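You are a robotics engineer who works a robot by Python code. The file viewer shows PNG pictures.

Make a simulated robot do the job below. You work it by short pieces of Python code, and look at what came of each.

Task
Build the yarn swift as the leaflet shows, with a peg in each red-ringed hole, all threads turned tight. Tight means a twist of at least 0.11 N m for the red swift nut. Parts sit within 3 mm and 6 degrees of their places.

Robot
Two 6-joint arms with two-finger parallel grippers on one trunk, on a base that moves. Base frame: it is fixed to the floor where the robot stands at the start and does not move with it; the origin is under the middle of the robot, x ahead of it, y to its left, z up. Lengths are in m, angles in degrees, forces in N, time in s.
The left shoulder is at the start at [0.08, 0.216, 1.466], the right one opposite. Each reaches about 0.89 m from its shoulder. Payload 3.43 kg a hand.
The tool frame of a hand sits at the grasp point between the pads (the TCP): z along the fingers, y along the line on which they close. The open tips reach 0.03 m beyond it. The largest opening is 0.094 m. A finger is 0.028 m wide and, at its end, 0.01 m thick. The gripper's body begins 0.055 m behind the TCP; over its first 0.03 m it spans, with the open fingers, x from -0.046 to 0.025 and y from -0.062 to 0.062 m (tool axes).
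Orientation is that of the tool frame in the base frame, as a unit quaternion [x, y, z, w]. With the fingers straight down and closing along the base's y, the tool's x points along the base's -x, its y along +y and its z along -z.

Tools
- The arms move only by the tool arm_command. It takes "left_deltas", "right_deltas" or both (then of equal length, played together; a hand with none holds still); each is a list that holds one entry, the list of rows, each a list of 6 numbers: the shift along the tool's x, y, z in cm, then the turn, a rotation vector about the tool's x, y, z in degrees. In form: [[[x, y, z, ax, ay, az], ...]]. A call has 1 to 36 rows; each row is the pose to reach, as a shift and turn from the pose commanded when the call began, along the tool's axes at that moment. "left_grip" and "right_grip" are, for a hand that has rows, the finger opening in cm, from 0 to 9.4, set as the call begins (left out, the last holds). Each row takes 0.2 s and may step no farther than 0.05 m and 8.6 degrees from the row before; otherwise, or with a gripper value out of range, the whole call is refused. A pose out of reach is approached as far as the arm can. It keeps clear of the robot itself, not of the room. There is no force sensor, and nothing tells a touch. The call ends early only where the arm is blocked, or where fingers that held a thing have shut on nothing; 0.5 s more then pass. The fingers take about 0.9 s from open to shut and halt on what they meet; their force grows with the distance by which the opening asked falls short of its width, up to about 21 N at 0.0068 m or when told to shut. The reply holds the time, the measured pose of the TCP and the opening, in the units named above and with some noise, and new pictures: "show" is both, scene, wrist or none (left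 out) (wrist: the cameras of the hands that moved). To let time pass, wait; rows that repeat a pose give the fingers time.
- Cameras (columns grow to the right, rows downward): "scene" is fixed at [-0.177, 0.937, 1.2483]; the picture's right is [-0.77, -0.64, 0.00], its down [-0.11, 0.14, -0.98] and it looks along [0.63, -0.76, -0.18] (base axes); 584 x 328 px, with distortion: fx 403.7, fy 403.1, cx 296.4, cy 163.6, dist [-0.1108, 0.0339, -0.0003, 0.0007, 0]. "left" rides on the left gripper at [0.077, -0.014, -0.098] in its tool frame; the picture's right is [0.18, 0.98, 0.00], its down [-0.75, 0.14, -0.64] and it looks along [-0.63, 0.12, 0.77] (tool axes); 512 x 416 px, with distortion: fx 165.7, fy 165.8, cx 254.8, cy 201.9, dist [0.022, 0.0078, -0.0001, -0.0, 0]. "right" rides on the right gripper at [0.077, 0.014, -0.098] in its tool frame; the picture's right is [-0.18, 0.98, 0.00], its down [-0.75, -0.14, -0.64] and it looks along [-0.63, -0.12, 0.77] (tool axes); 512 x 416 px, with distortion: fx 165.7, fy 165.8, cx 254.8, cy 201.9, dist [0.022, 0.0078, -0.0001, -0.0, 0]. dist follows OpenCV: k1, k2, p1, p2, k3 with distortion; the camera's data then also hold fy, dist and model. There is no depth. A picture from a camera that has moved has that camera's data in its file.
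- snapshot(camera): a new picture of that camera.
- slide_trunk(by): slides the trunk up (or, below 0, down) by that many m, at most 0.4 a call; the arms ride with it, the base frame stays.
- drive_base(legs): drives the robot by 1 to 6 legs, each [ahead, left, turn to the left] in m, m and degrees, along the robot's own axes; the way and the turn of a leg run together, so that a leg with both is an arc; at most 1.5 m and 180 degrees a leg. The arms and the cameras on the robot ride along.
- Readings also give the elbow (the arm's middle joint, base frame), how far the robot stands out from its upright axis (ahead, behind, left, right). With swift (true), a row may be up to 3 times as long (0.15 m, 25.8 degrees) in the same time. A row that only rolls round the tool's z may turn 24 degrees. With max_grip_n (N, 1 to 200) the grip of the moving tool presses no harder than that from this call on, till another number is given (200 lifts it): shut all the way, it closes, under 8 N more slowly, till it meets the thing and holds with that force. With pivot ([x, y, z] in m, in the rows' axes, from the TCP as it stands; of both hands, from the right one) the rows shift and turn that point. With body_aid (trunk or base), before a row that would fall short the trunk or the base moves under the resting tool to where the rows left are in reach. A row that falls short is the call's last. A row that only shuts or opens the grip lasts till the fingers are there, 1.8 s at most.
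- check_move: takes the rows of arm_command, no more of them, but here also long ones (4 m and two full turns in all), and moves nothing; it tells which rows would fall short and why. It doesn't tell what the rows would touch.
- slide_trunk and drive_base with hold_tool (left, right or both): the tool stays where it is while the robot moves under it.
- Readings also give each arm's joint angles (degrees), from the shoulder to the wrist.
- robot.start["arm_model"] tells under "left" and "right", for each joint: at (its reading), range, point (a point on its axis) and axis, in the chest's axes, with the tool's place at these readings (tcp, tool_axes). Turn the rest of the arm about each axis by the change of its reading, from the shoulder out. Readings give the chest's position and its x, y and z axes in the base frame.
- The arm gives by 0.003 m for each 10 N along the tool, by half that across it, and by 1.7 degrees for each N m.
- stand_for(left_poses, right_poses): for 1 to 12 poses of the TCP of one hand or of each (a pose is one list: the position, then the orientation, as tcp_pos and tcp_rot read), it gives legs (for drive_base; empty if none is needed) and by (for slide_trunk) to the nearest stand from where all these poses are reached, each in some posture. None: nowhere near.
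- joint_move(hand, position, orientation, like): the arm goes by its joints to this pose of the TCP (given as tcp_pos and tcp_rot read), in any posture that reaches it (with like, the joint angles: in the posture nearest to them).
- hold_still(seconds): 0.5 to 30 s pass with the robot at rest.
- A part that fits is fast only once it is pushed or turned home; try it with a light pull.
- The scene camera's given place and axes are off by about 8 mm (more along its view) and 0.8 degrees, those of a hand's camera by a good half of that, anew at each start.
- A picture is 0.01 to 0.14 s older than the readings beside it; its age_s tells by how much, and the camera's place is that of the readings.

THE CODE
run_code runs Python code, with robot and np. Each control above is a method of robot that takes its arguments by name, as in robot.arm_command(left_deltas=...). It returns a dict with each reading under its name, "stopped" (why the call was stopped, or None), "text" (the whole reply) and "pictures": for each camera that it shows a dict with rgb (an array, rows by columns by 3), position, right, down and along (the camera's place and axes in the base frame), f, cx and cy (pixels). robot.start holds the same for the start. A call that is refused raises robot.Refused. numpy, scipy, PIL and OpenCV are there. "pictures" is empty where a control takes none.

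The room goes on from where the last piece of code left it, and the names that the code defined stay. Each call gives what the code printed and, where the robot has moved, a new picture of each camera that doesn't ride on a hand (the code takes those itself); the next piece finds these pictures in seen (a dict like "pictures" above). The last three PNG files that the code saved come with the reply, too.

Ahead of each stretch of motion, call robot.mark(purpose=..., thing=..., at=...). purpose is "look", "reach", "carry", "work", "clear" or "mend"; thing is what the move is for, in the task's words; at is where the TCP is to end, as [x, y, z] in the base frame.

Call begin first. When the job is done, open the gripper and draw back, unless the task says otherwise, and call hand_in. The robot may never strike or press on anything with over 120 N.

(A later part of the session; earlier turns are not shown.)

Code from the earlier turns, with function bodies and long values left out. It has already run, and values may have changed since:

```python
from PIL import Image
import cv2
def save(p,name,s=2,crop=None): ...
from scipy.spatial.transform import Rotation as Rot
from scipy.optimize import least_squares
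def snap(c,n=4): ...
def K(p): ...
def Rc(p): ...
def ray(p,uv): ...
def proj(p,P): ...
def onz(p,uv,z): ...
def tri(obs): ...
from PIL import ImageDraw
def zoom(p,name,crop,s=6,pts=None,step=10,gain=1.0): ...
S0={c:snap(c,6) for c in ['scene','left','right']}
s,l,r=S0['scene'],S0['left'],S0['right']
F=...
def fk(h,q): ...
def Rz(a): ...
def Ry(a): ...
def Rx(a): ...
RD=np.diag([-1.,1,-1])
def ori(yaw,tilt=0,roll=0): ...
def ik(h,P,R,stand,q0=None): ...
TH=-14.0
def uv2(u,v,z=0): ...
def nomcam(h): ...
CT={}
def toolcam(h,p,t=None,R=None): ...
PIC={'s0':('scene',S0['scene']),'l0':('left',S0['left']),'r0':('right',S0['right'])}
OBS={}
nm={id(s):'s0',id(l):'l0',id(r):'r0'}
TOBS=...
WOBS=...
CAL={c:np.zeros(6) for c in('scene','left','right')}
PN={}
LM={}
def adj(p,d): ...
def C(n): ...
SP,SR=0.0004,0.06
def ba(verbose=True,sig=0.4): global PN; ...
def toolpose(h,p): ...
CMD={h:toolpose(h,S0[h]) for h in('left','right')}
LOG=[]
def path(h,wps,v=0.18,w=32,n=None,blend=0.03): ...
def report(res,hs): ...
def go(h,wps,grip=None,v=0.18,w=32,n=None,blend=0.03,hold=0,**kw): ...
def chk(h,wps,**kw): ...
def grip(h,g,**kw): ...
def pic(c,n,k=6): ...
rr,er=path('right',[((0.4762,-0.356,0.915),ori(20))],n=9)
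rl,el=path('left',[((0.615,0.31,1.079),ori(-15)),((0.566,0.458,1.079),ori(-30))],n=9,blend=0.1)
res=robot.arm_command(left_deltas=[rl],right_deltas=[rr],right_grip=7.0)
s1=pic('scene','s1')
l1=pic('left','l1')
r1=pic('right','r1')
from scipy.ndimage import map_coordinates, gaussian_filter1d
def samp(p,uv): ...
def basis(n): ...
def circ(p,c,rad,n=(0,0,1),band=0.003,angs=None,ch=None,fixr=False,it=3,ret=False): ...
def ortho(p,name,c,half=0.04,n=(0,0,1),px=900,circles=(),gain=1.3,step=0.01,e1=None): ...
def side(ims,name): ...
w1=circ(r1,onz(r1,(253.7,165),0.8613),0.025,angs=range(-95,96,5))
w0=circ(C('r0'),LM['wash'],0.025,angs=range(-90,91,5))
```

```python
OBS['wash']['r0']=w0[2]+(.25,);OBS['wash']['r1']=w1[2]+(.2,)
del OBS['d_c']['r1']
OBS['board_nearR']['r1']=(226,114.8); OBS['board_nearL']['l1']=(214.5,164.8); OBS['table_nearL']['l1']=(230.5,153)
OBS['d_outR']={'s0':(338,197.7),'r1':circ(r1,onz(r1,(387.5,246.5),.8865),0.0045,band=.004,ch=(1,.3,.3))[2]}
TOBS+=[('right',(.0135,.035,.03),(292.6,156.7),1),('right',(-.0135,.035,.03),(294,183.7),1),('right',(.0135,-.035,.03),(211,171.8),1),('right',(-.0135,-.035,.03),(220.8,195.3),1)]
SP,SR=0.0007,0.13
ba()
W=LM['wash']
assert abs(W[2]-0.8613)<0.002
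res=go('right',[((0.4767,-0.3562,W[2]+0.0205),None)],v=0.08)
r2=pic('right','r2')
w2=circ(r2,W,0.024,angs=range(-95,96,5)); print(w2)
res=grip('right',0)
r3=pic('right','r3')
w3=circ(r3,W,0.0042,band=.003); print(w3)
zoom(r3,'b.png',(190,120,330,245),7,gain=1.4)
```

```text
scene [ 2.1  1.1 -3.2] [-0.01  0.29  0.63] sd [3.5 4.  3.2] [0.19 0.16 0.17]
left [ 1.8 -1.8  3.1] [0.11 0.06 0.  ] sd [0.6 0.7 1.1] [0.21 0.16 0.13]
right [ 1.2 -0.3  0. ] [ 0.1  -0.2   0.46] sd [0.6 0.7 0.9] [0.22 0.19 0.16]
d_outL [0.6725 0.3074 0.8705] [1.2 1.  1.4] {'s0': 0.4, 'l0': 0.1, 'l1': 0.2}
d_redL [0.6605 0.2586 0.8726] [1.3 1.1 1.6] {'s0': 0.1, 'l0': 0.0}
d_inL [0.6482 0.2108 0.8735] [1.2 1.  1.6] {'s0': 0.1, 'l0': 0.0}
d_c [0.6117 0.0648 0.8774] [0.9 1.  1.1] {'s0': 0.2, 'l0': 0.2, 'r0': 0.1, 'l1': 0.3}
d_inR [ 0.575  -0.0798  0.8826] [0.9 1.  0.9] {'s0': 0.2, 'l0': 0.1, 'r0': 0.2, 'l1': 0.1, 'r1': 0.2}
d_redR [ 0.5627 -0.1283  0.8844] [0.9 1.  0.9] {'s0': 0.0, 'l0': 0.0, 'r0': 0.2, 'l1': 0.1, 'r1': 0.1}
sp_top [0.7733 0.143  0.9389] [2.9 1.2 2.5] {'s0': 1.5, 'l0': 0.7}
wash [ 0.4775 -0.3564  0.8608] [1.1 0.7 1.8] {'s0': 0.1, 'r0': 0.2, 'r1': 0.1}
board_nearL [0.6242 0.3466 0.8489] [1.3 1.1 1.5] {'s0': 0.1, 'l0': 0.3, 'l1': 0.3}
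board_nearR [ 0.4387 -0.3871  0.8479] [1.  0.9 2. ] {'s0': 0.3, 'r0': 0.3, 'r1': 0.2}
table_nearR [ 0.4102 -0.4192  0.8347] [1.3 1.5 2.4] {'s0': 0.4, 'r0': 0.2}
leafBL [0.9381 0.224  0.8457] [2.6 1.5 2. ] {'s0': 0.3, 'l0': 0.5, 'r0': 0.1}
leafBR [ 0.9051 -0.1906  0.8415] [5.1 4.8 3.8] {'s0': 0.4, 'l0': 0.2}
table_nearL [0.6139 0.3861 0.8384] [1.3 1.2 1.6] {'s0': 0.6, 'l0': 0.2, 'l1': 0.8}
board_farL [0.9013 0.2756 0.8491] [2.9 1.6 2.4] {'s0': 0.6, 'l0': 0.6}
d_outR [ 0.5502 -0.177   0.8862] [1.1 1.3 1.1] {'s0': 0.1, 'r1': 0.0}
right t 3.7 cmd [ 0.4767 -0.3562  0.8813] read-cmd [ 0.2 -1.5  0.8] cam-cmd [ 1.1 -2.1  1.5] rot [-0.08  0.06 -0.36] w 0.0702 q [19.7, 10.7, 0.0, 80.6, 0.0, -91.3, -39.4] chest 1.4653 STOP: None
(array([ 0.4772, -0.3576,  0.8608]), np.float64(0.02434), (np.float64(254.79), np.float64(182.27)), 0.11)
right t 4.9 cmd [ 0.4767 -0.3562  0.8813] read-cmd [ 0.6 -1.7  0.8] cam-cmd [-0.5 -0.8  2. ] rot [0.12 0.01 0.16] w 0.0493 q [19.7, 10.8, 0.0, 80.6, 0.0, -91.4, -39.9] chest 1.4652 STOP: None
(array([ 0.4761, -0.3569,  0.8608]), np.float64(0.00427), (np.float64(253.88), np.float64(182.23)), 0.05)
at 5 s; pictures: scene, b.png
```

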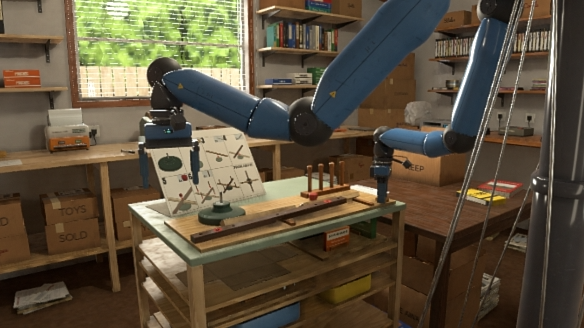

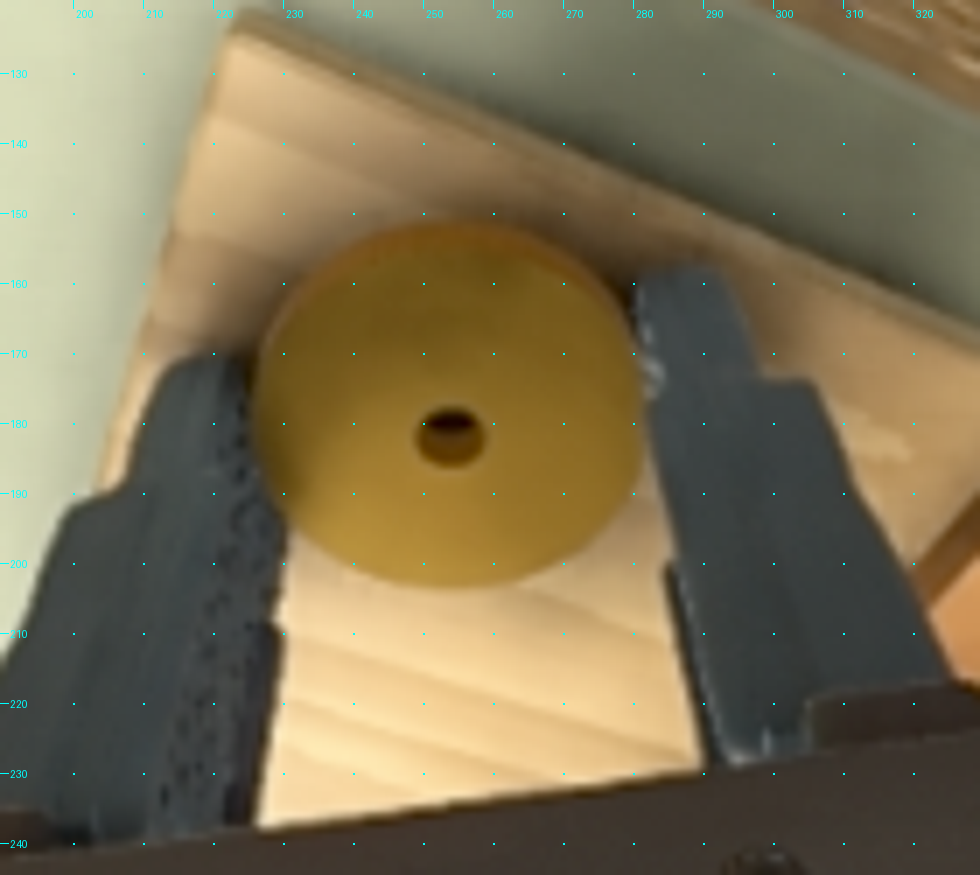

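```python
robot.mark(purpose='carry',thing='yellow washer',at=[0.773,0.143,0.935])
res=go('right',[((0.4767,-0.3562,0.945),ori(25))],v=0.15)
res=robot.slide_trunk(by=0.04); print(res['stopped'],res['right_tcp_pos'],res['right_gripper_width'])
assert res['right_gripper_width']>0.045
res=robot.drive_base(legs=[[0.223,0.256,-14]]); print(res['text'])
r4=pic('right','r4'); l4=pic('left','l4'); s4=pic('scene','s4')
for h,n in(('right','r4'),('left','l4')):
    P,R=toolpose(h,PIC[n][1]); print(P,Rot.from_matrix(R@RD.T).as_euler('ZYX',degrees=True))
zoom(r4,'a.png',(0,0,512,416),2.6,step=20,pts=proj(r4,list(LM.values())))
zoom(l4,'b.png',(0,0,300,300),4,step=20,pts=proj(l4,list(LM.values())))
```

```text
right t 6.3 cmd [ 0.4767 -0.3562  0.945 ] read-cmd [-0.2 -1.7 -1.2] cam-cmd [ 0.5 -0.4  0.4] rot [-0.07 -0.15 -0.25] w 0.0493 q [19.7, 10.5, 0.0, 92.2, 0.0, -102.6, -44.5] chest 1.4658 STOP: None
None [0.4765, -0.3562, 0.9844] 0.0493
time: 10.7
left_tcp_pos: [0.9153, 0.5328, 1.1187]
left_tcp_rot: [0.375, 0.927, 0.0, 0.0]
left_gripper_width: 0.0938
left_joint angles: [26.6, 34.9, 0.0, 78.9, 0.0, -113.8, -56.6]
left_elbow: [0.6178, 0.4627, 1.2311]
right_tcp_pos: [0.6289, -0.2369, 0.9837]
right_tcp_rot: [-0.093, 0.996, -0.001, 0.001]
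right_gripper_width: 0.0493
right_joint angles: [19.7, 10.5, 0.0, 92.1, 0.0, -102.5, -44.5]
right_elbow: [0.3636, -0.0614, 1.1559]
trunk travel left (down, up): [-0.838, 0.002]
robot x, y, heading: [0.2596, 0.2229, -14.0]
stands out: [0.619, 0.387, 0.521, 0.411]
chest position: [0.2558, 0.225, 1.5058]
chest axes: [[0.97, -0.2433, -0.0011], [0.2433, 0.97, -0.0008], [0.0013, 0.0005, 1.0]]
[ 0.63   -0.2373  0.9849] [10.6822  0.0147 -0.0781]
[0.9152 0.5322 1.1185] [-44.1782   0.1534   0.0073]
at 11 s; pictures: scene, a.png, b.png
```

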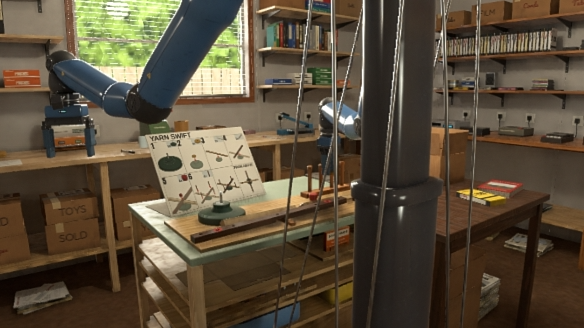

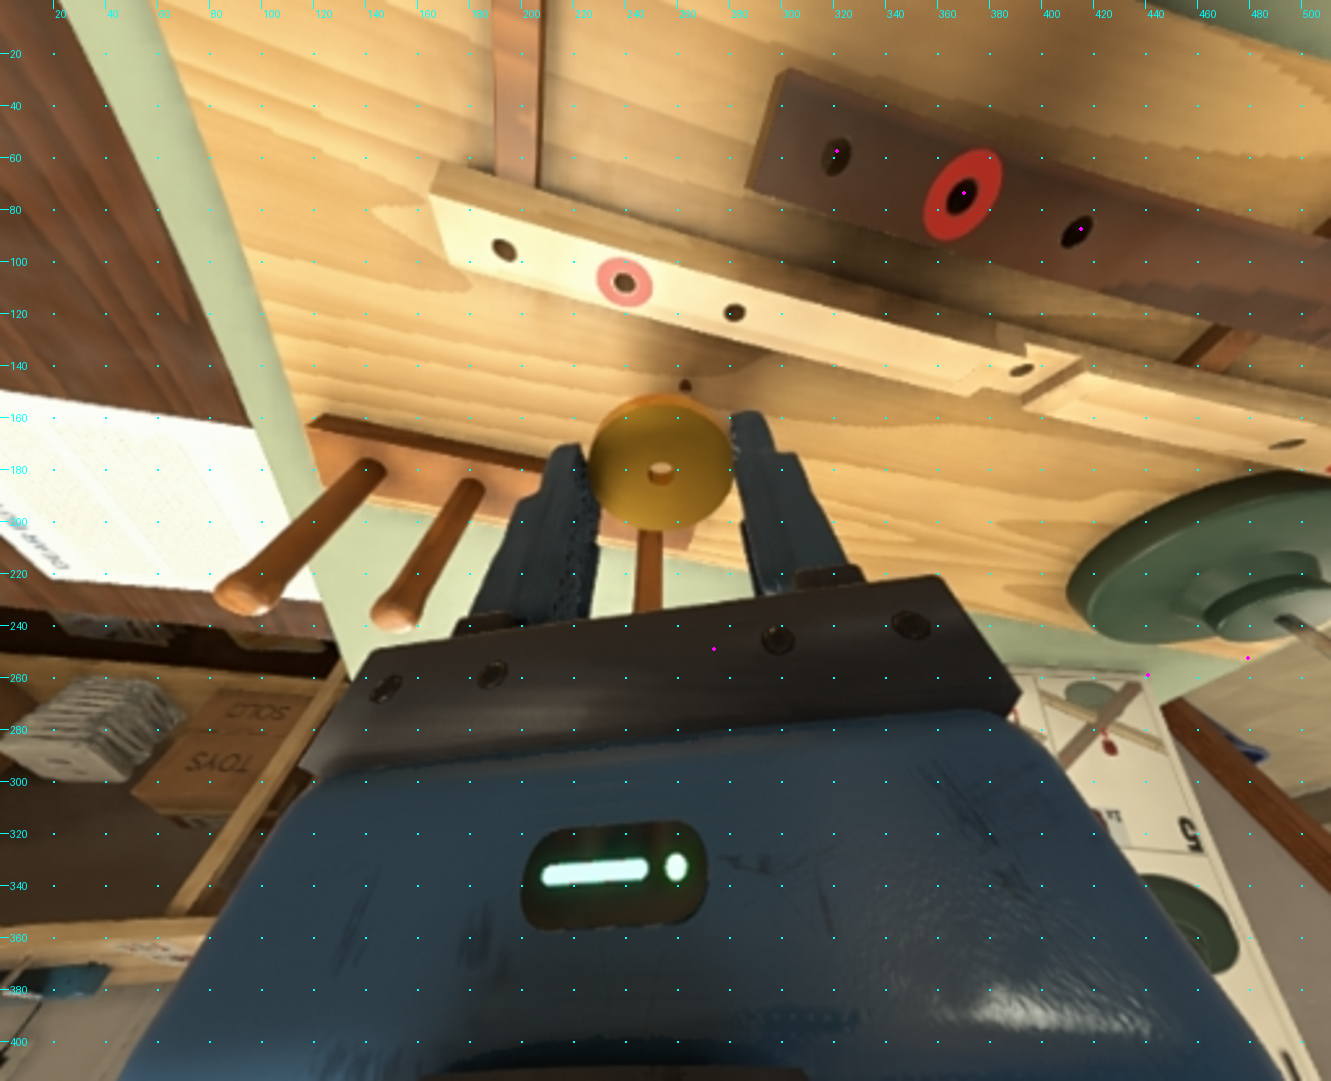

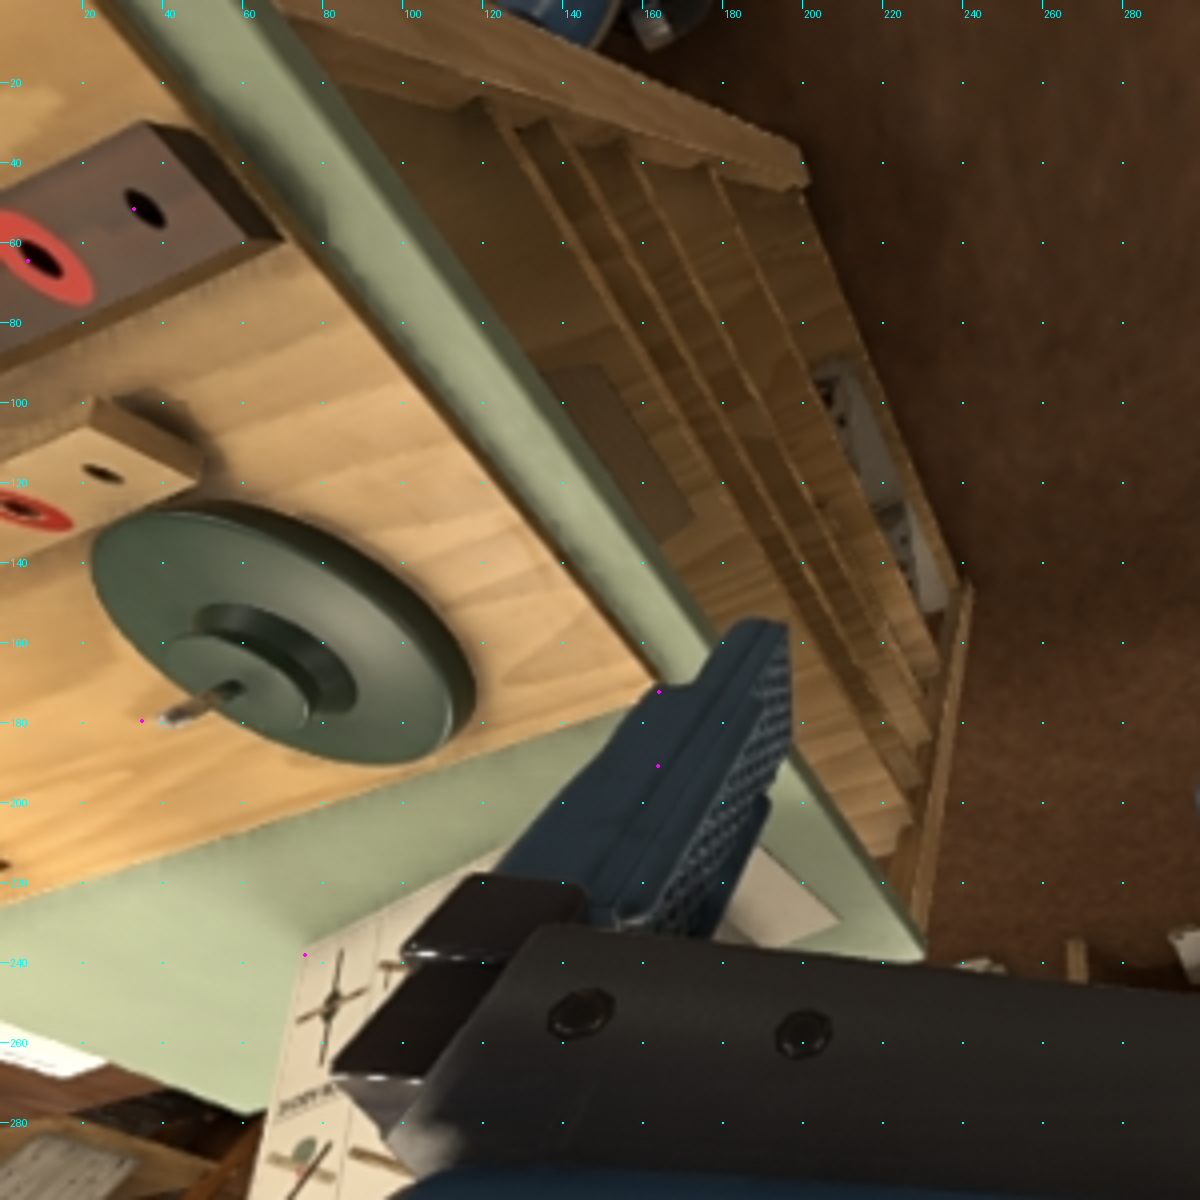

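```python
def hole(n,k,uv,z,nrm=(0,0,1),sg=.3,rad=0.0045,band=.004,ch=(1,.3,.3),**kw):
    p=C(n); o=circ(p,onz(p,uv,z),rad,n=nrm,band=band,ch=ch,**kw); print(n,k,o[0],o[1],[float(a) for a in o[2]],o[3]); OBS.setdefault(k,{})[n]=o[2]+(sg,); return o
U=Rz(TH)@np.array([1.,0,0]);V=Rz(TH)@np.array([0,1.,0]);Z=np.array([0,0,1.])
NP=np.sin(np.radians(28))*U+np.cos(np.radians(28))*Z
hole('r4','d_outR',(321,59.5),.886);hole('r4','d_redR',(369,75),.884);hole('r4','d_inR',(413.5,88.5),.883)
hole('l4','d_outL',(35.5,51.5),.87);hole('l4','d_redL',(9,64),.872)
for k,uv in dict(p_outR=(193.5,95.5),p_redR=(239.7,108),p_inR=(282,119.5),p_inL=(494.5,170.3)).items(): hole('r4',k,uv,.872,NP)
hole('r4','p_c',(392.3,141.8),.863,NP); hole('l0','p_c',(121.5,102.5),.863,NP)
hole('l0','p_inL',(213,147),.872,NP);hole('l0','p_outL',(261.5,167.3),.872,NP);hole('l0','p_redL',(238.5,157.7),.872,NP,rad=.012,ch=(0,1,0))
hole('l4','p_outL',(25,117.7),.872,NP);hole('l4','p_redL',(4.5,126.5),.872,NP)
hole('r4','knot',(263,148),.849,rad=.003); OBS['knot']['l1']=(33.3,231.2)
OBS['board_farL']['l4']=(165.5,171.5,1); OBS['leafBR']['l4']=(75.5,236.5); OBS['leafBL']['r4']=(440,258.5,.8)
del OBS['sp_top']
ba()
hub=np.array([0.776,0.143,0.901])
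side([ortho(C(n),None,hub,half=.04,px=450,circles=[.025]) for n in('l0','l4','r4')],'a.png')
side([ortho(C(n),None,hub+[0,0,0.0],n=np.r_[(C(n)['position']-hub)[:2],0],e1=np.cross(Z,C(n)['position']-hub),half=.06,px=450) for n in('s4','l4','r4')],'b.png')
```

```text
r4 d_outR [ 0.5519 -0.1769  0.886 ] 0.00479 [321.05, 60.03] 0.07
r4 d_redR [ 0.5638 -0.1284  0.884 ] 0.00495 [369.45, 75.43] 0.07
r4 d_inR [ 0.5759 -0.0809  0.883 ] 0.00466 [413.69, 88.97] 0.07
l4 d_outL [0.6742 0.3102 0.87  ] 0.00475 [35.93, 51.84] 0.08
l4 d_redL [0.6622 0.2626 0.872 ] 0.00492 [9.72, 64.38] 0.12
r4 p_outR [ 0.5793 -0.3015  0.8718] 0.00469 [193.68, 95.93] 0.07
r4 p_redR [ 0.5911 -0.253   0.8717] 0.00453 [239.8, 108.48] 0.12
r4 p_inR [ 0.6032 -0.2042  0.8717] 0.0047 [282.18, 119.98] 0.12
r4 p_inL [0.6751 0.0883 0.8717] 0.00497 [494.5, 170.67] 0.19
r4 p_c [ 0.6347 -0.0563  0.8629] 0.00445 [392.57, 142.07] 0.12
l0 p_c [ 0.6339 -0.0598  0.8626] 0.00422 [121.69, 102.94] 0.36
l0 p_inL [0.6741 0.0863 0.872 ] 0.00427 [213.22, 147.09] 0.27
l0 p_outL [0.6987 0.1833 0.8717] 0.00424 [261.54, 167.51] 0.25
l0 p_redL [0.6861 0.135  0.8721] 0.01178 [238.59, 157.68] 0.41
l4 p_outL [0.6973 0.1851 0.8717] 0.00467 [25.38, 118.14] 0.21
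l4 p_redL [0.6853 0.1372 0.8718] 0.00411 [4.8, 126.81] 0.39
r4 knot [ 0.6452 -0.2245  0.849 ] 0.00327 [263.08, 147.81] 0.25
scene [ 2.9  2.3 -5.2] [0.05 0.24 0.6 ] sd [3.3 3.6 2.8] [0.17 0.14 0.16]
left [ 1.9 -1.9  3.4] [ 0.1   0.01 -0.08] sd [0.6 0.6 1. ] [0.18 0.13 0.11]
right [ 1.3 -0.1 -0.4] [ 0.14 -0.24  0.46] sd [0.6 0.6 0.9] [0.21 0.18 0.14]
d_outL [0.6732 0.3071 0.8695] [1.  0.8 1.1] {'s0': 0.6, 'l0': 0.3, 'l1': 0.2, 'l4': 0.1}
d_redL [0.6611 0.2587 0.8714] [1.  0.9 1.2] {'s0': 0.1, 'l0': 0.0, 'l4': 0.0}
d_inL [0.6486 0.2106 0.8727] [1.1 0.9 1.5] {'s0': 0.2, 'l0': 0.1}
d_c [0.612  0.0648 0.8771] [0.8 0.8 1. ] {'s0': 0.1, 'l0': 0.2, 'r0': 0.1, 'l1': 0.2}
d_inR [ 0.5753 -0.0798  0.8824] [0.7 0.7 0.9] {'s0': 0.2, 'l0': 0.0, 'r0': 0.1, 'l1': 0.1, 'r1': 0.2, 'r4': 0.0}
d_redR [ 0.563  -0.1281  0.8842] [0.7 0.7 0.9] {'s0': 0.1, 'l0': 0.1, 'r0': 0.1, 'l1': 0.1, 'r1': 0.2, 'r4': 0.1}
wash [ 0.4775 -0.3566  0.8609] [1.1 0.7 1.7] {'s0': 0.1, 'r0': 0.2, 'r1': 0.1}
board_nearL [0.6247 0.3465 0.8479] [1.1 1.  1.4] {'s0': 0.1, 'l0': 0.2, 'l1': 0.3}
board_nearR [ 0.4386 -0.3873  0.848 ] [0.9 0.9 1.9] {'s0': 0.3, 'r0': 0.3, 'r1': 0.2}
table_nearR [ 0.41   -0.4194  0.8349] [1.3 1.4 2.3] {'s0': 0.5, 'r0': 0.2}
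leafBL [0.9388 0.2241 0.8446] [2.1 1.4 1.8] {'s0': 0.4, 'l0': 0.6, 'r0': 0.2, 'r4': 0.5}
leafBR [ 0.9022 -0.1879  0.8431] [2.  2.3 2.1] {'s0': 0.2, 'l0': 0.4, 'l4': 0.3}
table_nearL [0.6143 0.3861 0.8372] [1.2 1.1 1.4] {'s0': 0.5, 'l0': 0.3, 'l1': 0.8}
board_farL [0.9023 0.2758 0.8479] [1.9 1.3 1.9] {'s0': 0.4, 'l0': 0.5, 'l4': 0.4}
d_outR [ 0.551  -0.1765  0.8858] [0.7 0.7 1. ] {'s0': 0.3, 'r1': 0.1, 'r4': 0.1}
p_inL [0.6735 0.0865 0.8735] [1.  0.9 1.3] {'r4': 0.0, 'l0': 0.0}
p_c [ 0.6331 -0.0577  0.8654] [0.8 0.8 1. ] {'r4': 0.0, 'l0': 0.1}
p_outL [0.6975 0.1829 0.8734] [1.  0.9 1.3] {'l0': 0.1, 'l4': 0.1}
p_redL [0.6854 0.1349 0.8734] [1.  0.9 1.3] {'l0': 0.0, 'l4': 0.0}
knot [ 0.6428 -0.2246  0.8534] [0.9 0.8 1.3] {'r4': 0.0, 'l1': 0.1}
at 11 s; pictures: a.png, b.png
```

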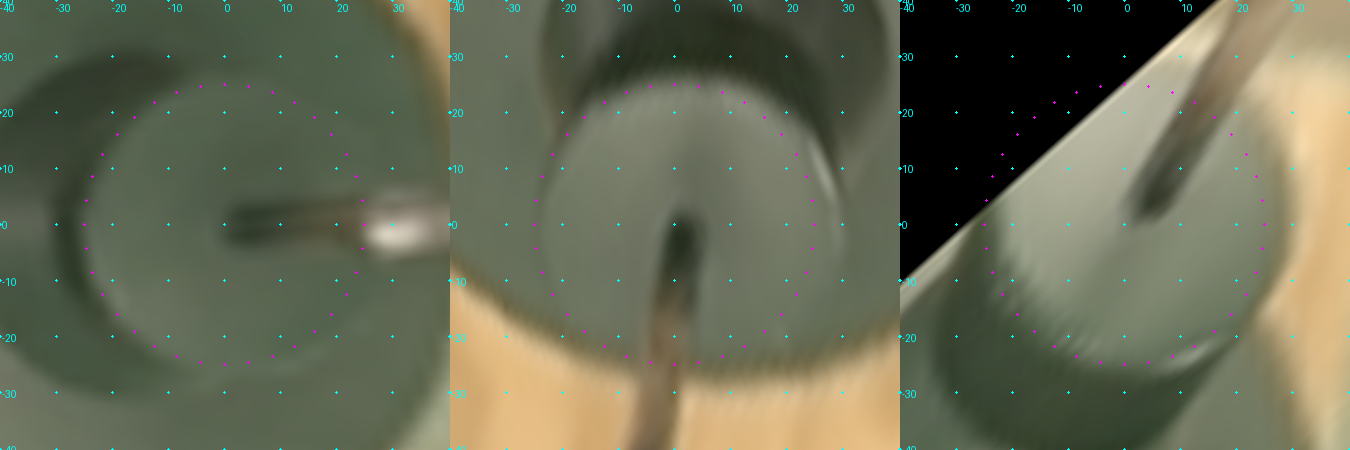

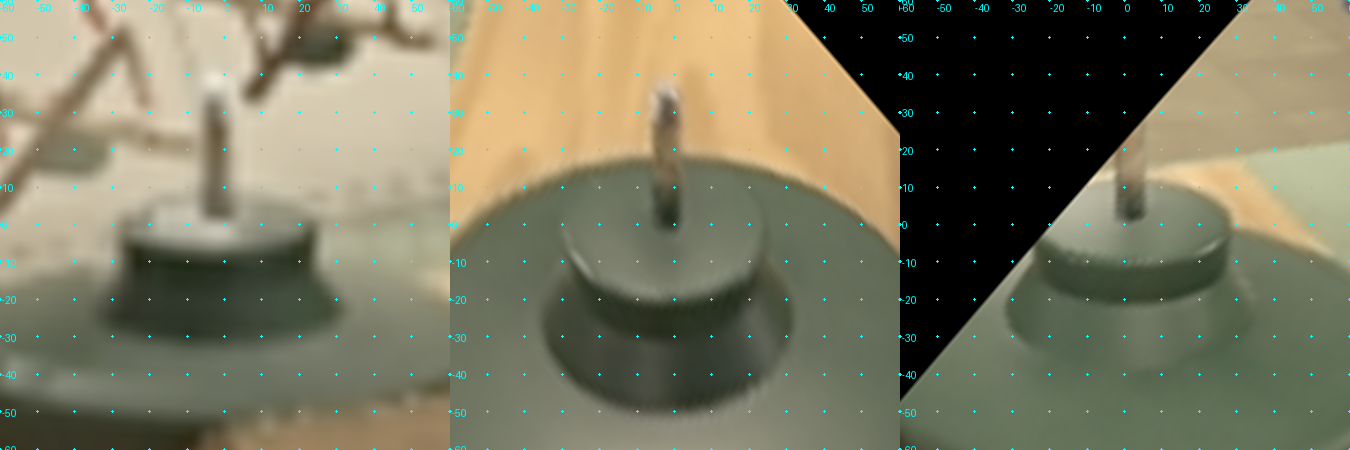

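```python
ST=(0.2558,0.225,-14.08,1.5058)
CMD['right']=(np.array([0.6305,-0.2374,0.985]),ori(10.92))
CMD['left']=(np.array([0.9152,0.5318,1.119]),ori(-44.08))
SPN=np.array([0.7788,0.143,0.937])
d=Rz(10.92)@np.array([1.,0,0])
robot.mark(purpose='carry',thing='yellow washer',at=[0.779,0.143,0.936])
res=go('right',[(SPN-0.036*d+[0,0,0.042],None)],v=0.25)
r5=pic('right','r5'); l5=pic('left','l5'); s5=pic('scene','s5')
zoom(r5,'a.png',(0,0,512,300),2.6,step=20,pts=proj(r5,list(LM.values())))
zoom(r5,'b.png',(200,135,310,240),9,pts=proj(r5,[SPN,SPN-[0,0,.035]]),gain=1.3)
def elev(n,c,half=.06,px=600,**kw): 
    p=C(n); return ortho(p,None,c,n=np.r_[(p['position']-c)[:2],0],e1=np.cross(Z,p['position']-c),half=half,px=px,**kw)
side([elev('s5',SPN,.07),elev('l5',SPN,.07)],'c.png')
```

```text
right t 13.1 cmd [0.7435 0.1362 0.979 ] read-cmd [ 0.2 -0.9 -0.7] cam-cmd [-0.9 -0.5 -1.4] rot [-0.03 -0.03 -0.33] w 0.0493 q [-30.9, 21.0, 0.0, 75.8, -0.1, -96.8, 6.1] chest 1.5059 STOP: None
at 13 s; pictures: scene, a.png, b.png, c.png
```

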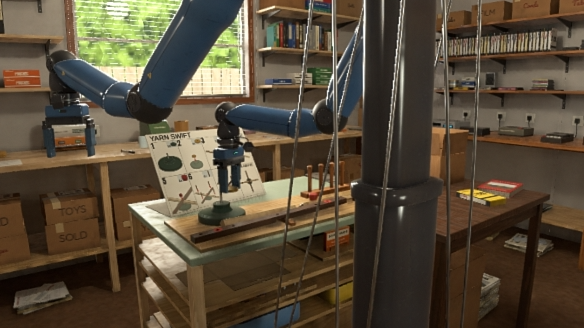

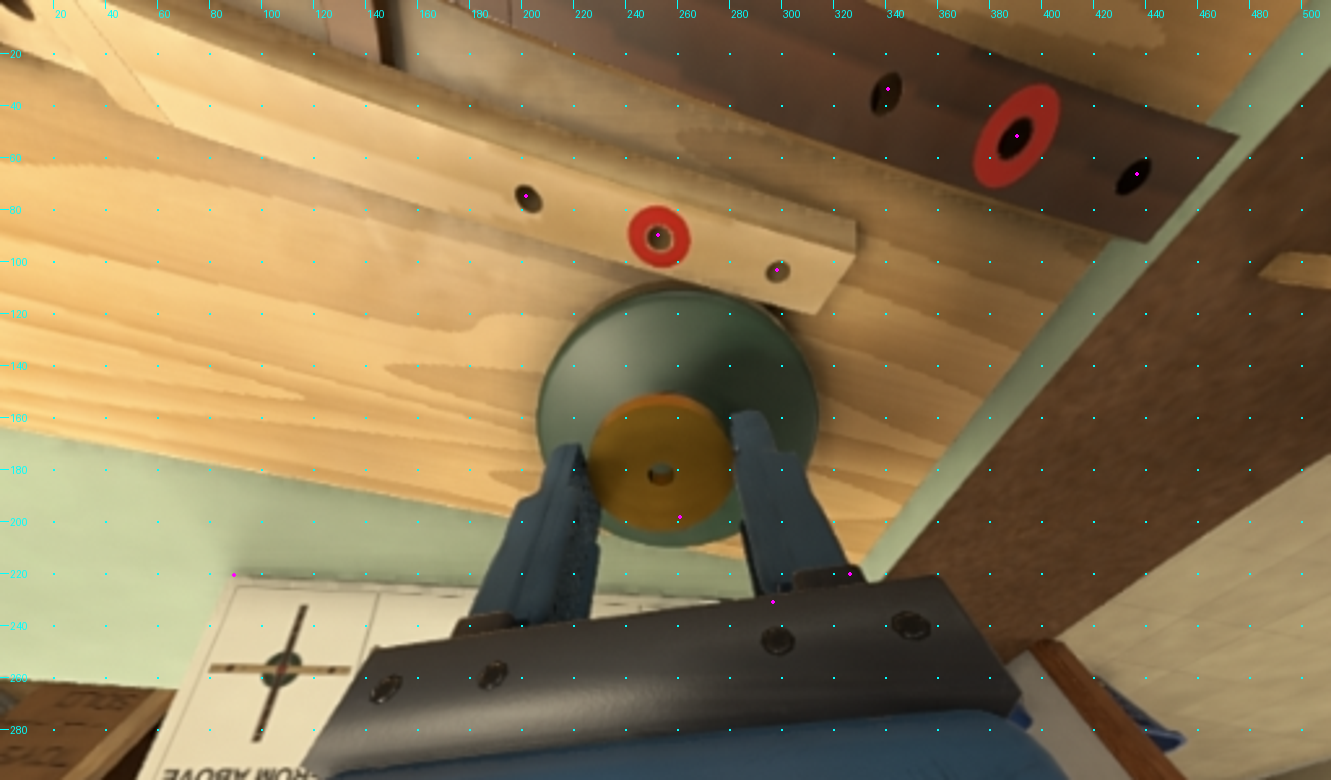

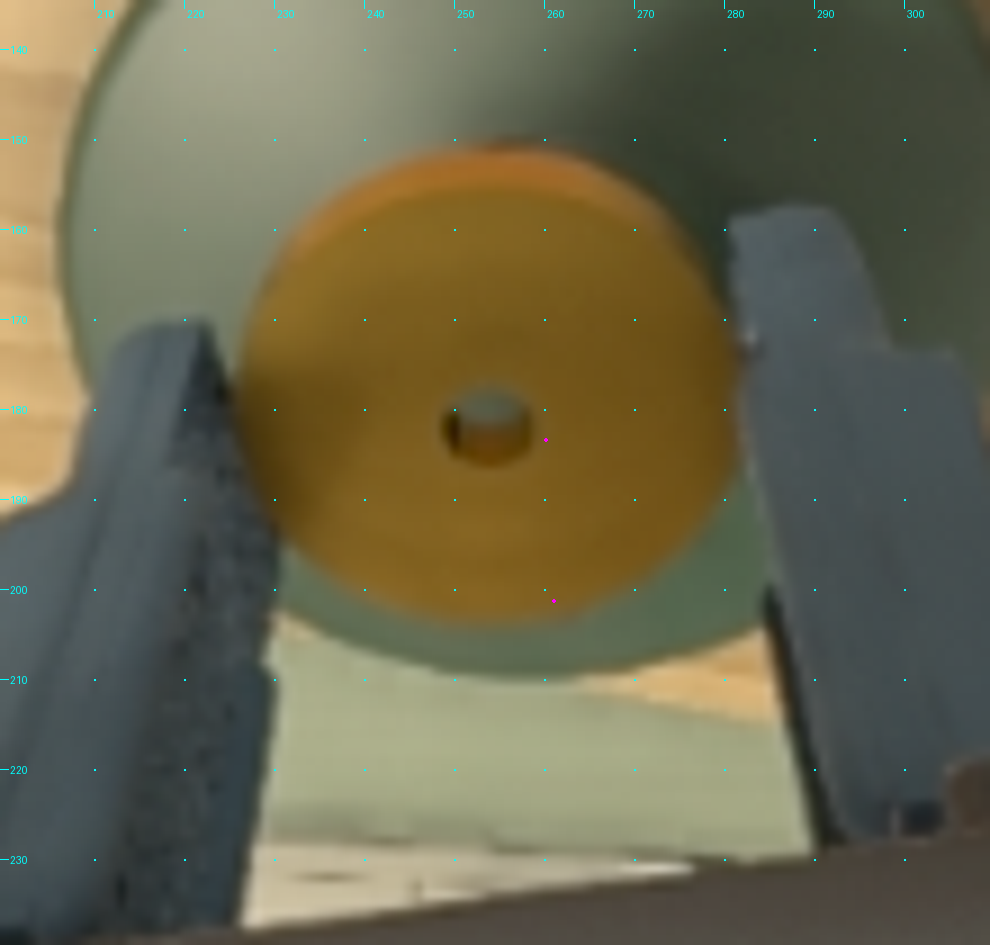

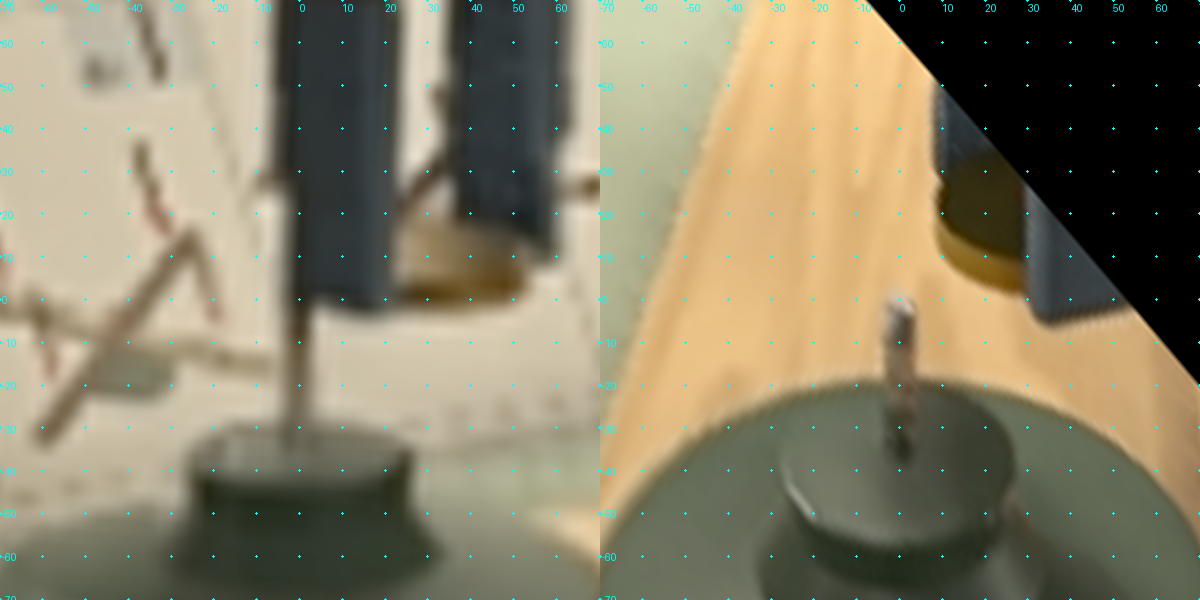

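```python
def track(n,ks,**kw):
    for k in ks:
        P=LM[k]; hole(n,k,proj(C(n),P)[0],P[2],NP if k.startswith('p_') else (0,0,1),**kw)
track('r5',['d_inL','d_redL','d_outL','p_inL','p_outL'],sg=.2)
hole('r5','p_redL',(253,90.5),.8734,NP,rad=.012,ch=(0,1,0),sg=.2)
track('l5',['d_redL','d_outL','p_outL'])
OBS['wash']['r2']=w2[2]+(.2,)
for n,angs in(('r5',list(range(-20,40,4))+list(range(90,290,4))),('l0',range(0,360,5)),('l4',range(0,360,5)),('l5',range(0,360,5)),('r4',range(180,360,4))):
    o=circ(C(n),(0.7788,0.143,0.868),0.074,angs=angs,band=.003); print(n,o)
side([ortho(C(n),None,(0.7788,0.143,0.868),half=.09,px=680,circles=[.075]) for n in('r5','l4')],'a.png')
side([ortho(C(n),None,(0.7788,0.143,0.868),half=.09,px=680,circles=[.075]) for n in('l0','r4')],'b.png')
```

```text
r5 d_inL [0.6498 0.2105 0.8727] 0.00473 [340.4, 36.01] 0.07
r5 d_redL [0.6619 0.2585 0.8714] 0.00497 [389.95, 52.98] 0.08
r5 d_outL [0.6742 0.3066 0.8695] 0.00471 [435.5, 67.83] 0.07
r5 p_inL [0.6747 0.0871 0.873 ] 0.00471 [202.89, 76.3] 0.07
r5 p_outL [0.6986 0.1837 0.8729] 0.00474 [298.8, 104.27] 0.07
r5 p_redL [0.6868 0.1354 0.873 ] 0.01191 [253.11, 91.45] 0.19
l5 d_redL [0.6621 0.26   0.8714] 0.00486 [11.27, 64.91] 0.1
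l5 d_outL [0.6741 0.308  0.8695] 0.00478 [37.36, 52.38] 0.08
l5 p_outL [0.6984 0.1841 0.8731] 0.00435 [26.6, 118.49] 0.3
r5 (array([0.7803, 0.1433, 0.868 ]), np.float64(0.07496), (np.float64(259.79), np.float64(170.88)), 0.32)
l0 (array([0.7797, 0.1429, 0.868 ]), np.float64(0.07437), (np.float64(237.22), np.float64(194.9)), 0.27)
l4 (array([0.7771, 0.1397, 0.868 ]), np.float64(0.0742), (np.float64(72.14), np.float64(163.78)), 0.24)
l5 (array([0.778 , 0.1415, 0.868 ]), np.float64(0.07421), (np.float64(73.09), np.float64(163.83)), 0.28)
r4 (array([0.7808, 0.1474, 0.868 ]), np.float64(0.07491), (np.float64(470.3), np.float64(222.3)), 0.28)
at 13 s; pictures: a.png, b.png
```

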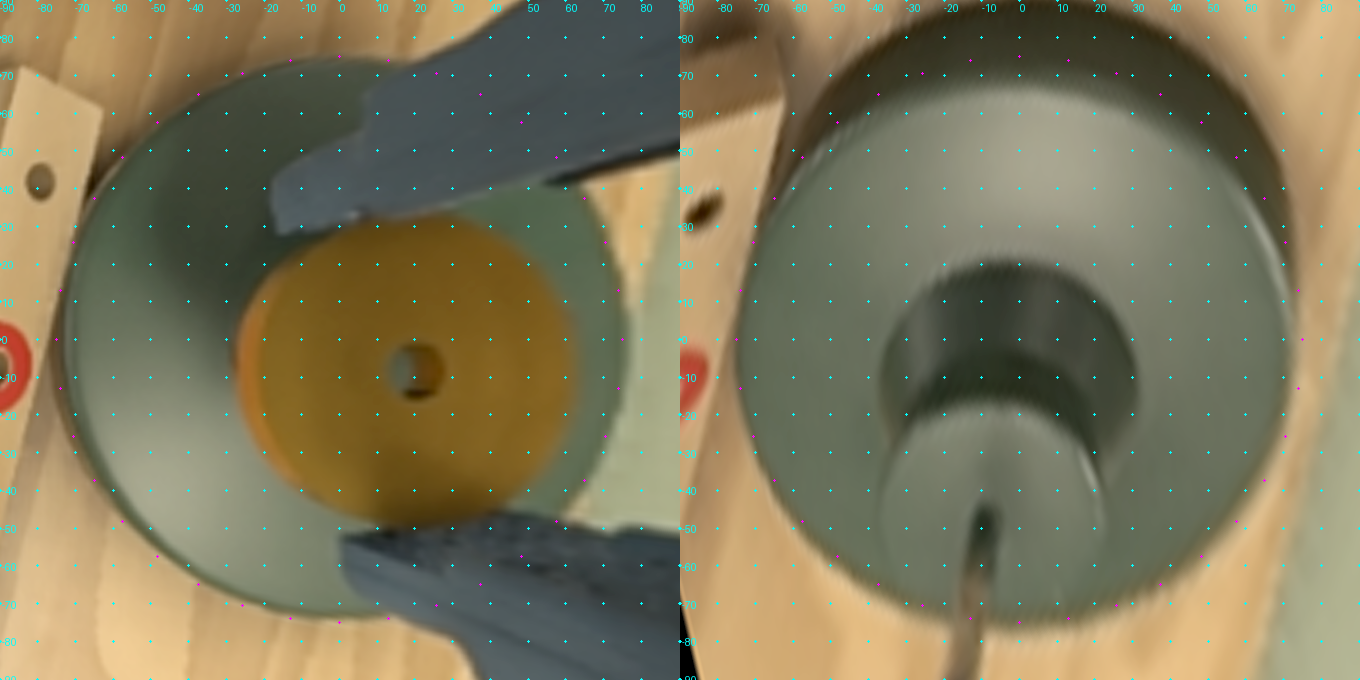

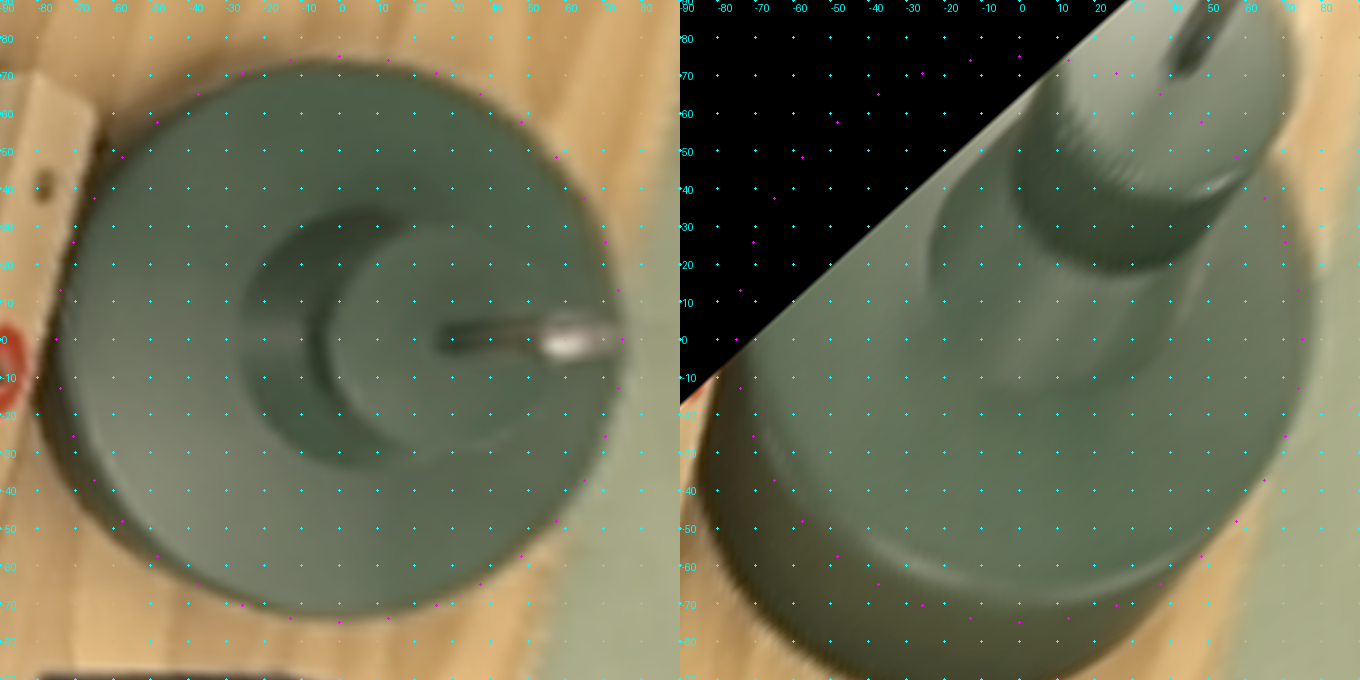

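```python
from scipy.sparse import lil_matrix
OBS['base_c']={}
for n,angs in(('r5',list(range(-35,30,3))+list(range(90,125,3))+list(range(235,270,3))),('l0',range(-90,91,4)),('l4',list(range(180,240,4))+list(range(285,350,4))),('l5',list(range(180,240,4))+list(range(285,350,4)))):
    o=circ(C(n),(0.7788,0.143,0.870),0.074,angs=angs,band=.003); print(n,o); OBS['base_c'][n]=o[2]+(.3,)
ba(['wash','base_c','p_inL','p_redL','p_outL','p_c','d_redL','d_c'])
print({n:(np.round(PN[n][:3]*1e3,1),np.round(np.degrees(PN[n][3:]),2)) for n in PN})
def vedges(n,c,zs,half=.009,rad=.004):
    # lateral centre of a vertical cylinder
    p=C(n); c=np.array(c,float); e=np.cross(Z,p['position']-c); e/=np.linalg.norm(e); xs=np.linspace(-half,half,181)
    g=0
    for z in zs:
        v=samp(p,proj(p,np.r_[c[:2],z]+xs[:,None]*e)); g=g+np.linalg.norm(gaussian_filter1d(v,.0006/(xs[1]-xs[0]),axis=0,order=1,mode='nearest'),axis=1)
    a=xs[np.argmax(g*(abs(xs+rad)<.0028))]; b=xs[np.argmax(g*(abs(xs-rad)<.0028))]
    return e,(a+b)/2,b-a
A=[];b=[]
for n,zs in(('s1',np.linspace(.912,.93,10)),('l4',np.linspace(.922,.932,10)),('l5',np.linspace(.922,.932,10)),('l0',np.linspace(.905,.92,10)),('r4',np.linspace(.905,.912,10))):
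    e,m,wd=vedges(n,SPN,zs); print(n,e,m,wd); A.append(e[:2]);b.append(m)
print(SPN[:2]+np.linalg.lstsq(np.array(A),np.array(b),rcond=None)[0])
def TP(n):
    h,p=PIC[n]; q=C(n); t=adj(toolcam(h,p),CAL[h]); R=Rc(q)@Rc(t).T; return q['position']-R@t['position'],R
def TC(n):
    h,p=PIC[n]; return adj(toolcam(h,p),CAL[h])
P,R=TP('r2'); wt=R.T@(LM['wash']-P); print('washer in tool',wt)
for n in('r3','r4','r5'):
    print(circ(TC(n),wt,.0042,band=.002),circ(TC(n),wt,.024,angs=list(range(130,231,4))+list(range(-50,51,4)),band=.002))
print(TP('r5'),CMD['right'])
```

```text
r5 (array([0.7792, 0.1432, 0.87  ]), np.float64(0.07422), (np.float64(259.79), np.float64(170.91)), 0.22)
l0 (array([0.7779, 0.1431, 0.87  ]), np.float64(0.07392), (np.float64(237.31), np.float64(194.82)), 0.15)
l4 (array([0.7776, 0.1429, 0.87  ]), np.float64(0.07369), (np.float64(72.31), np.float64(163.65)), 0.24)
l5 (array([0.7786, 0.1443, 0.87  ]), np.float64(0.07347), (np.float64(73.25), np.float64(163.83)), 0.2)
scene [ 2.8  2.5 -5.9] [0.05 0.24 0.6 ] sd [3.3 3.6 2.7] [0.16 0.14 0.15]
left [ 2.1 -2.   3.6] [ 0.06 -0.03 -0.08] sd [0.5 0.6 0.9] [0.16 0.12 0.1 ]
right [ 1.2  0.1 -0.6] [ 0.22 -0.23  0.49] sd [0.5 0.6 0.8] [0.19 0.15 0.12]
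d_redL [0.6612 0.2588 0.8709] [0.8 0.6 0.9] {'s0': 0.2, 'l0': 0.1, 'l4': 0.2, 'r5': 0.1, 'l5': 0.1}
d_c [0.6122 0.0649 0.877 ] [0.7 0.7 0.9] {'s0': 0.1, 'l0': 0.2, 'r0': 0.1, 'l1': 0.2}
wash [ 0.4777 -0.357   0.8604] [1.  0.6 1.6] {'s0': 0.1, 'r0': 0.2, 'r1': 0.0, 'r2': 0.0}
p_inL [0.6739 0.0868 0.8733] [0.7 0.7 1.1] {'r4': 0.1, 'l0': 0.1, 'r5': 0.0}
p_c [ 0.6334 -0.0577  0.8652] [0.7 0.7 1. ] {'r4': 0.0, 'l0': 0.1}
p_outL [0.6979 0.1834 0.8734] [0.7 0.6 1. ] {'l0': 0.3, 'l4': 0.0, 'r5': 0.1, 'l5': 0.0}
p_redL [0.686  0.1351 0.8735] [0.7 0.6 1.1] {'l0': 0.2, 'l4': 0.1, 'r5': 0.1}
base_c [0.7782 0.1431 0.8702] [0.8 0.7 1.1] {'r5': 0.2, 'l0': 0.1, 'l4': 0.1, 'l5': 0.1}
{'l0': (array([0.2, 0. , 0.2]), array([0.01, 0.08, 0.1 ])), 'l1': (array([-0.1, -0.2,  0.2]), array([ 0.04, -0.  ,  0.01])), 'l4': (array([ 0. ,  0.2, -0.3]), array([-0.06, -0.04, -0.13])), 'l5': (array([-0.1,  0.1, -0.1]), array([-0.01, -0.06, -0.01])), 'r0': (array([-0.2,  0.5,  0.2]), array([-0.03, -0.07, -0.  ])), 'r1': (array([-0.2,  0. , -0. ]), array([ 0.01, -0.08,  0.03])), 'r2': (array([0.5, 0.2, 0. ]), array([-0.01,  0.04,  0.  ])), 'r4': (array([-0.1, -0.1, -0.2]), array([-0.01,  0.03,  0.  ])), 'r5': (array([-0.3, -0.2, -0.2]), array([ 0.06, -0.01,  0.02]))}
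s1 [-0.638 -0.77   0.   ] -0.0008000000000000004 0.0063999999999999994
l4 [-0.9861  0.1662  0.    ] 9.99999999999994e-05 0.006999999999999999
l5 [-0.9866  0.1633  0.    ] 0.0002999999999999995 0.007199999999999999
l0 [ 0.0141 -0.9999  0.    ] -0.0006999999999999997 0.007
r4 [ 0.8574 -0.5147  0.    ] -0.0006500000000000004 0.007899999999999999
[0.7787 0.1439]
washer in tool [-0.0001  0.0008  0.0226]
(array([ 0.0001, -0.    ,  0.0226]), np.float64(0.00429), (np.float64(253.88), np.float64(182.23)), 0.05) (array([0.0001, 0.    , 0.0226]), np.float64(0.02458), (np.float64(253.91), np.float64(182.19)), 0.1)
(array([ 0.0002, -0.0001,  0.0226]), np.float64(0.00445), (np.float64(253.8), np.float64(182.1)), 0.1) (array([ 0.0001, -0.    ,  0.0226]), np.float64(0.02452), (np.float64(253.86), np.float64(182.17)), 0.11)
(array([ 0.0001, -0.0001,  0.0226]), np.float64(0.00445), (np.float64(253.82), np.float64(182.2)), 0.05) (array([ 0.0001, -0.0001,  0.0226]), np.float64(0.02458), (np.float64(253.77), np.float64(182.19)), 0.11)
(array([0.7421, 0.1354, 0.9776]), array([[-0.983 , -0.1835, -0.0006],
       [-0.1835,  0.983 , -0.0004],
       [ 0.0007, -0.0003, -1.    ]])) (array([0.7435, 0.1362, 0.979 ]), array([[-0.9819, -0.1894,  0.    ],
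       [-0.1894,  0.9819,  0.    ],
       [ 0.    ,  0.    , -1.    ]]))
at 13 s; pictures: none, as the robot has not moved
```

```python
SPN=np.array([0.7785,0.1435,0.937]); wt=np.array([0.0001,0,0.0226])
res=go('right',[(CMD['right'][0]+[0.0360,0.0080,-0.0025],None)],v=0.08)
r6=pic('right','r6'); l6=pic('left','l6'); s6=pic('scene','s6')
def pnp(n):
    c,p=PIC[n]; ks=[k for k in OBS if n in OBS[k] and k in LM]; X=np.array([LM[k] for k in ks]); uv=np.array([OBS[k][n][:2] for k in ks])
    so=least_squares(lambda x:np.r_[((proj(adj(p,CAL[c]+x),X)-uv)/.25).ravel(),x/np.r_[[SP]*3,[np.radians(SR)]*3]],np.zeros(6),x_scale=.001,loss='soft_l1',f_scale=2)
    PN[n]=so.x; print('pnp',n,np.round(so.x[:3]*1e3,1),np.round(np.degrees(so.x[3:]),2),np.round(so.fun[:-6]*.25,1))
track('r6',['d_redL','d_outL','p_inL','p_outL'],sg=.2); pnp('r6')
track('l6',['d_redL','d_outL','p_outL']); pnp('l6')
P,R=TP('r6'); print(P, P+R@wt-SPN)
print(vedges('l6',SPN,np.linspace(.905,.912,10)),vedges('s6',SPN,np.linspace(.912,.925,10)))
zoom(C('r6'),'a.png',(180,90,330,230),7,pts=proj(C('r6'),[SPN,SPN-[0,0,.035]]),gain=1.3)
side([elev('s6',SPN,.05),elev('l6',SPN,.05)],'c.png')
```

```text
right t 14.4 cmd [0.7795 0.1442 0.9765] read-cmd [ 0.5 -0.3 -0.8] cam-cmd [ 1.7 -0.7 -0.1] rot [-0.04 -0.1  -0.2 ] w 0.0493 q [-30.5, 27.9, 0.0, 64.7, -0.1, -92.6, 5.8] chest 1.5059 STOP: None
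r6 d_redL [0.6598 0.2617 0.8709] 0.0026 [419.44, -30.12] 0.41
r6 d_outL [0.6764 0.3068 0.8691] 0.00459 [464.85, 3.32] 0.13
r6 p_inL [0.6768 0.0864 0.8718] 0.00481 [182.22, 17.1] 0.07
r6 p_outL [0.7006 0.1838 0.872 ] 0.0048 [297.41, 57.63] 0.07
pnp r6 [-0.4 -1.8 -1.3] [0.16 0.   0.08] [ 0.7 -0.5 -8.7 11.3  0.  -0.5  0.1  0. ]
l6 d_redL [0.6618 0.2594 0.8709] 0.00492 [10.82, 64.61] 0.13
l6 d_outL [0.674  0.3075 0.8691] 0.00471 [37.07, 52.18] 0.12
l6 p_outL [0.6986 0.1837 0.8731] 0.00445 [26.49, 118.45] 0.24
pnp l6 [-0.1  0.   0. ] [-0.03 -0.07  0.02] [ 0.   0.   0.   0.  -0.1 -0.1]
[0.7786 0.1431 0.9761] [ 0.     -0.0004  0.0165]
(array([-0.9863,  0.1648,  0.    ]), np.float64(0.0007500000000000002), np.float64(0.0041)) (array([-0.6379, -0.7701,  0.    ]), np.float64(-0.0006999999999999997), np.float64(0.0064))
at 14 s; pictures: scene, a.png, c.png
```

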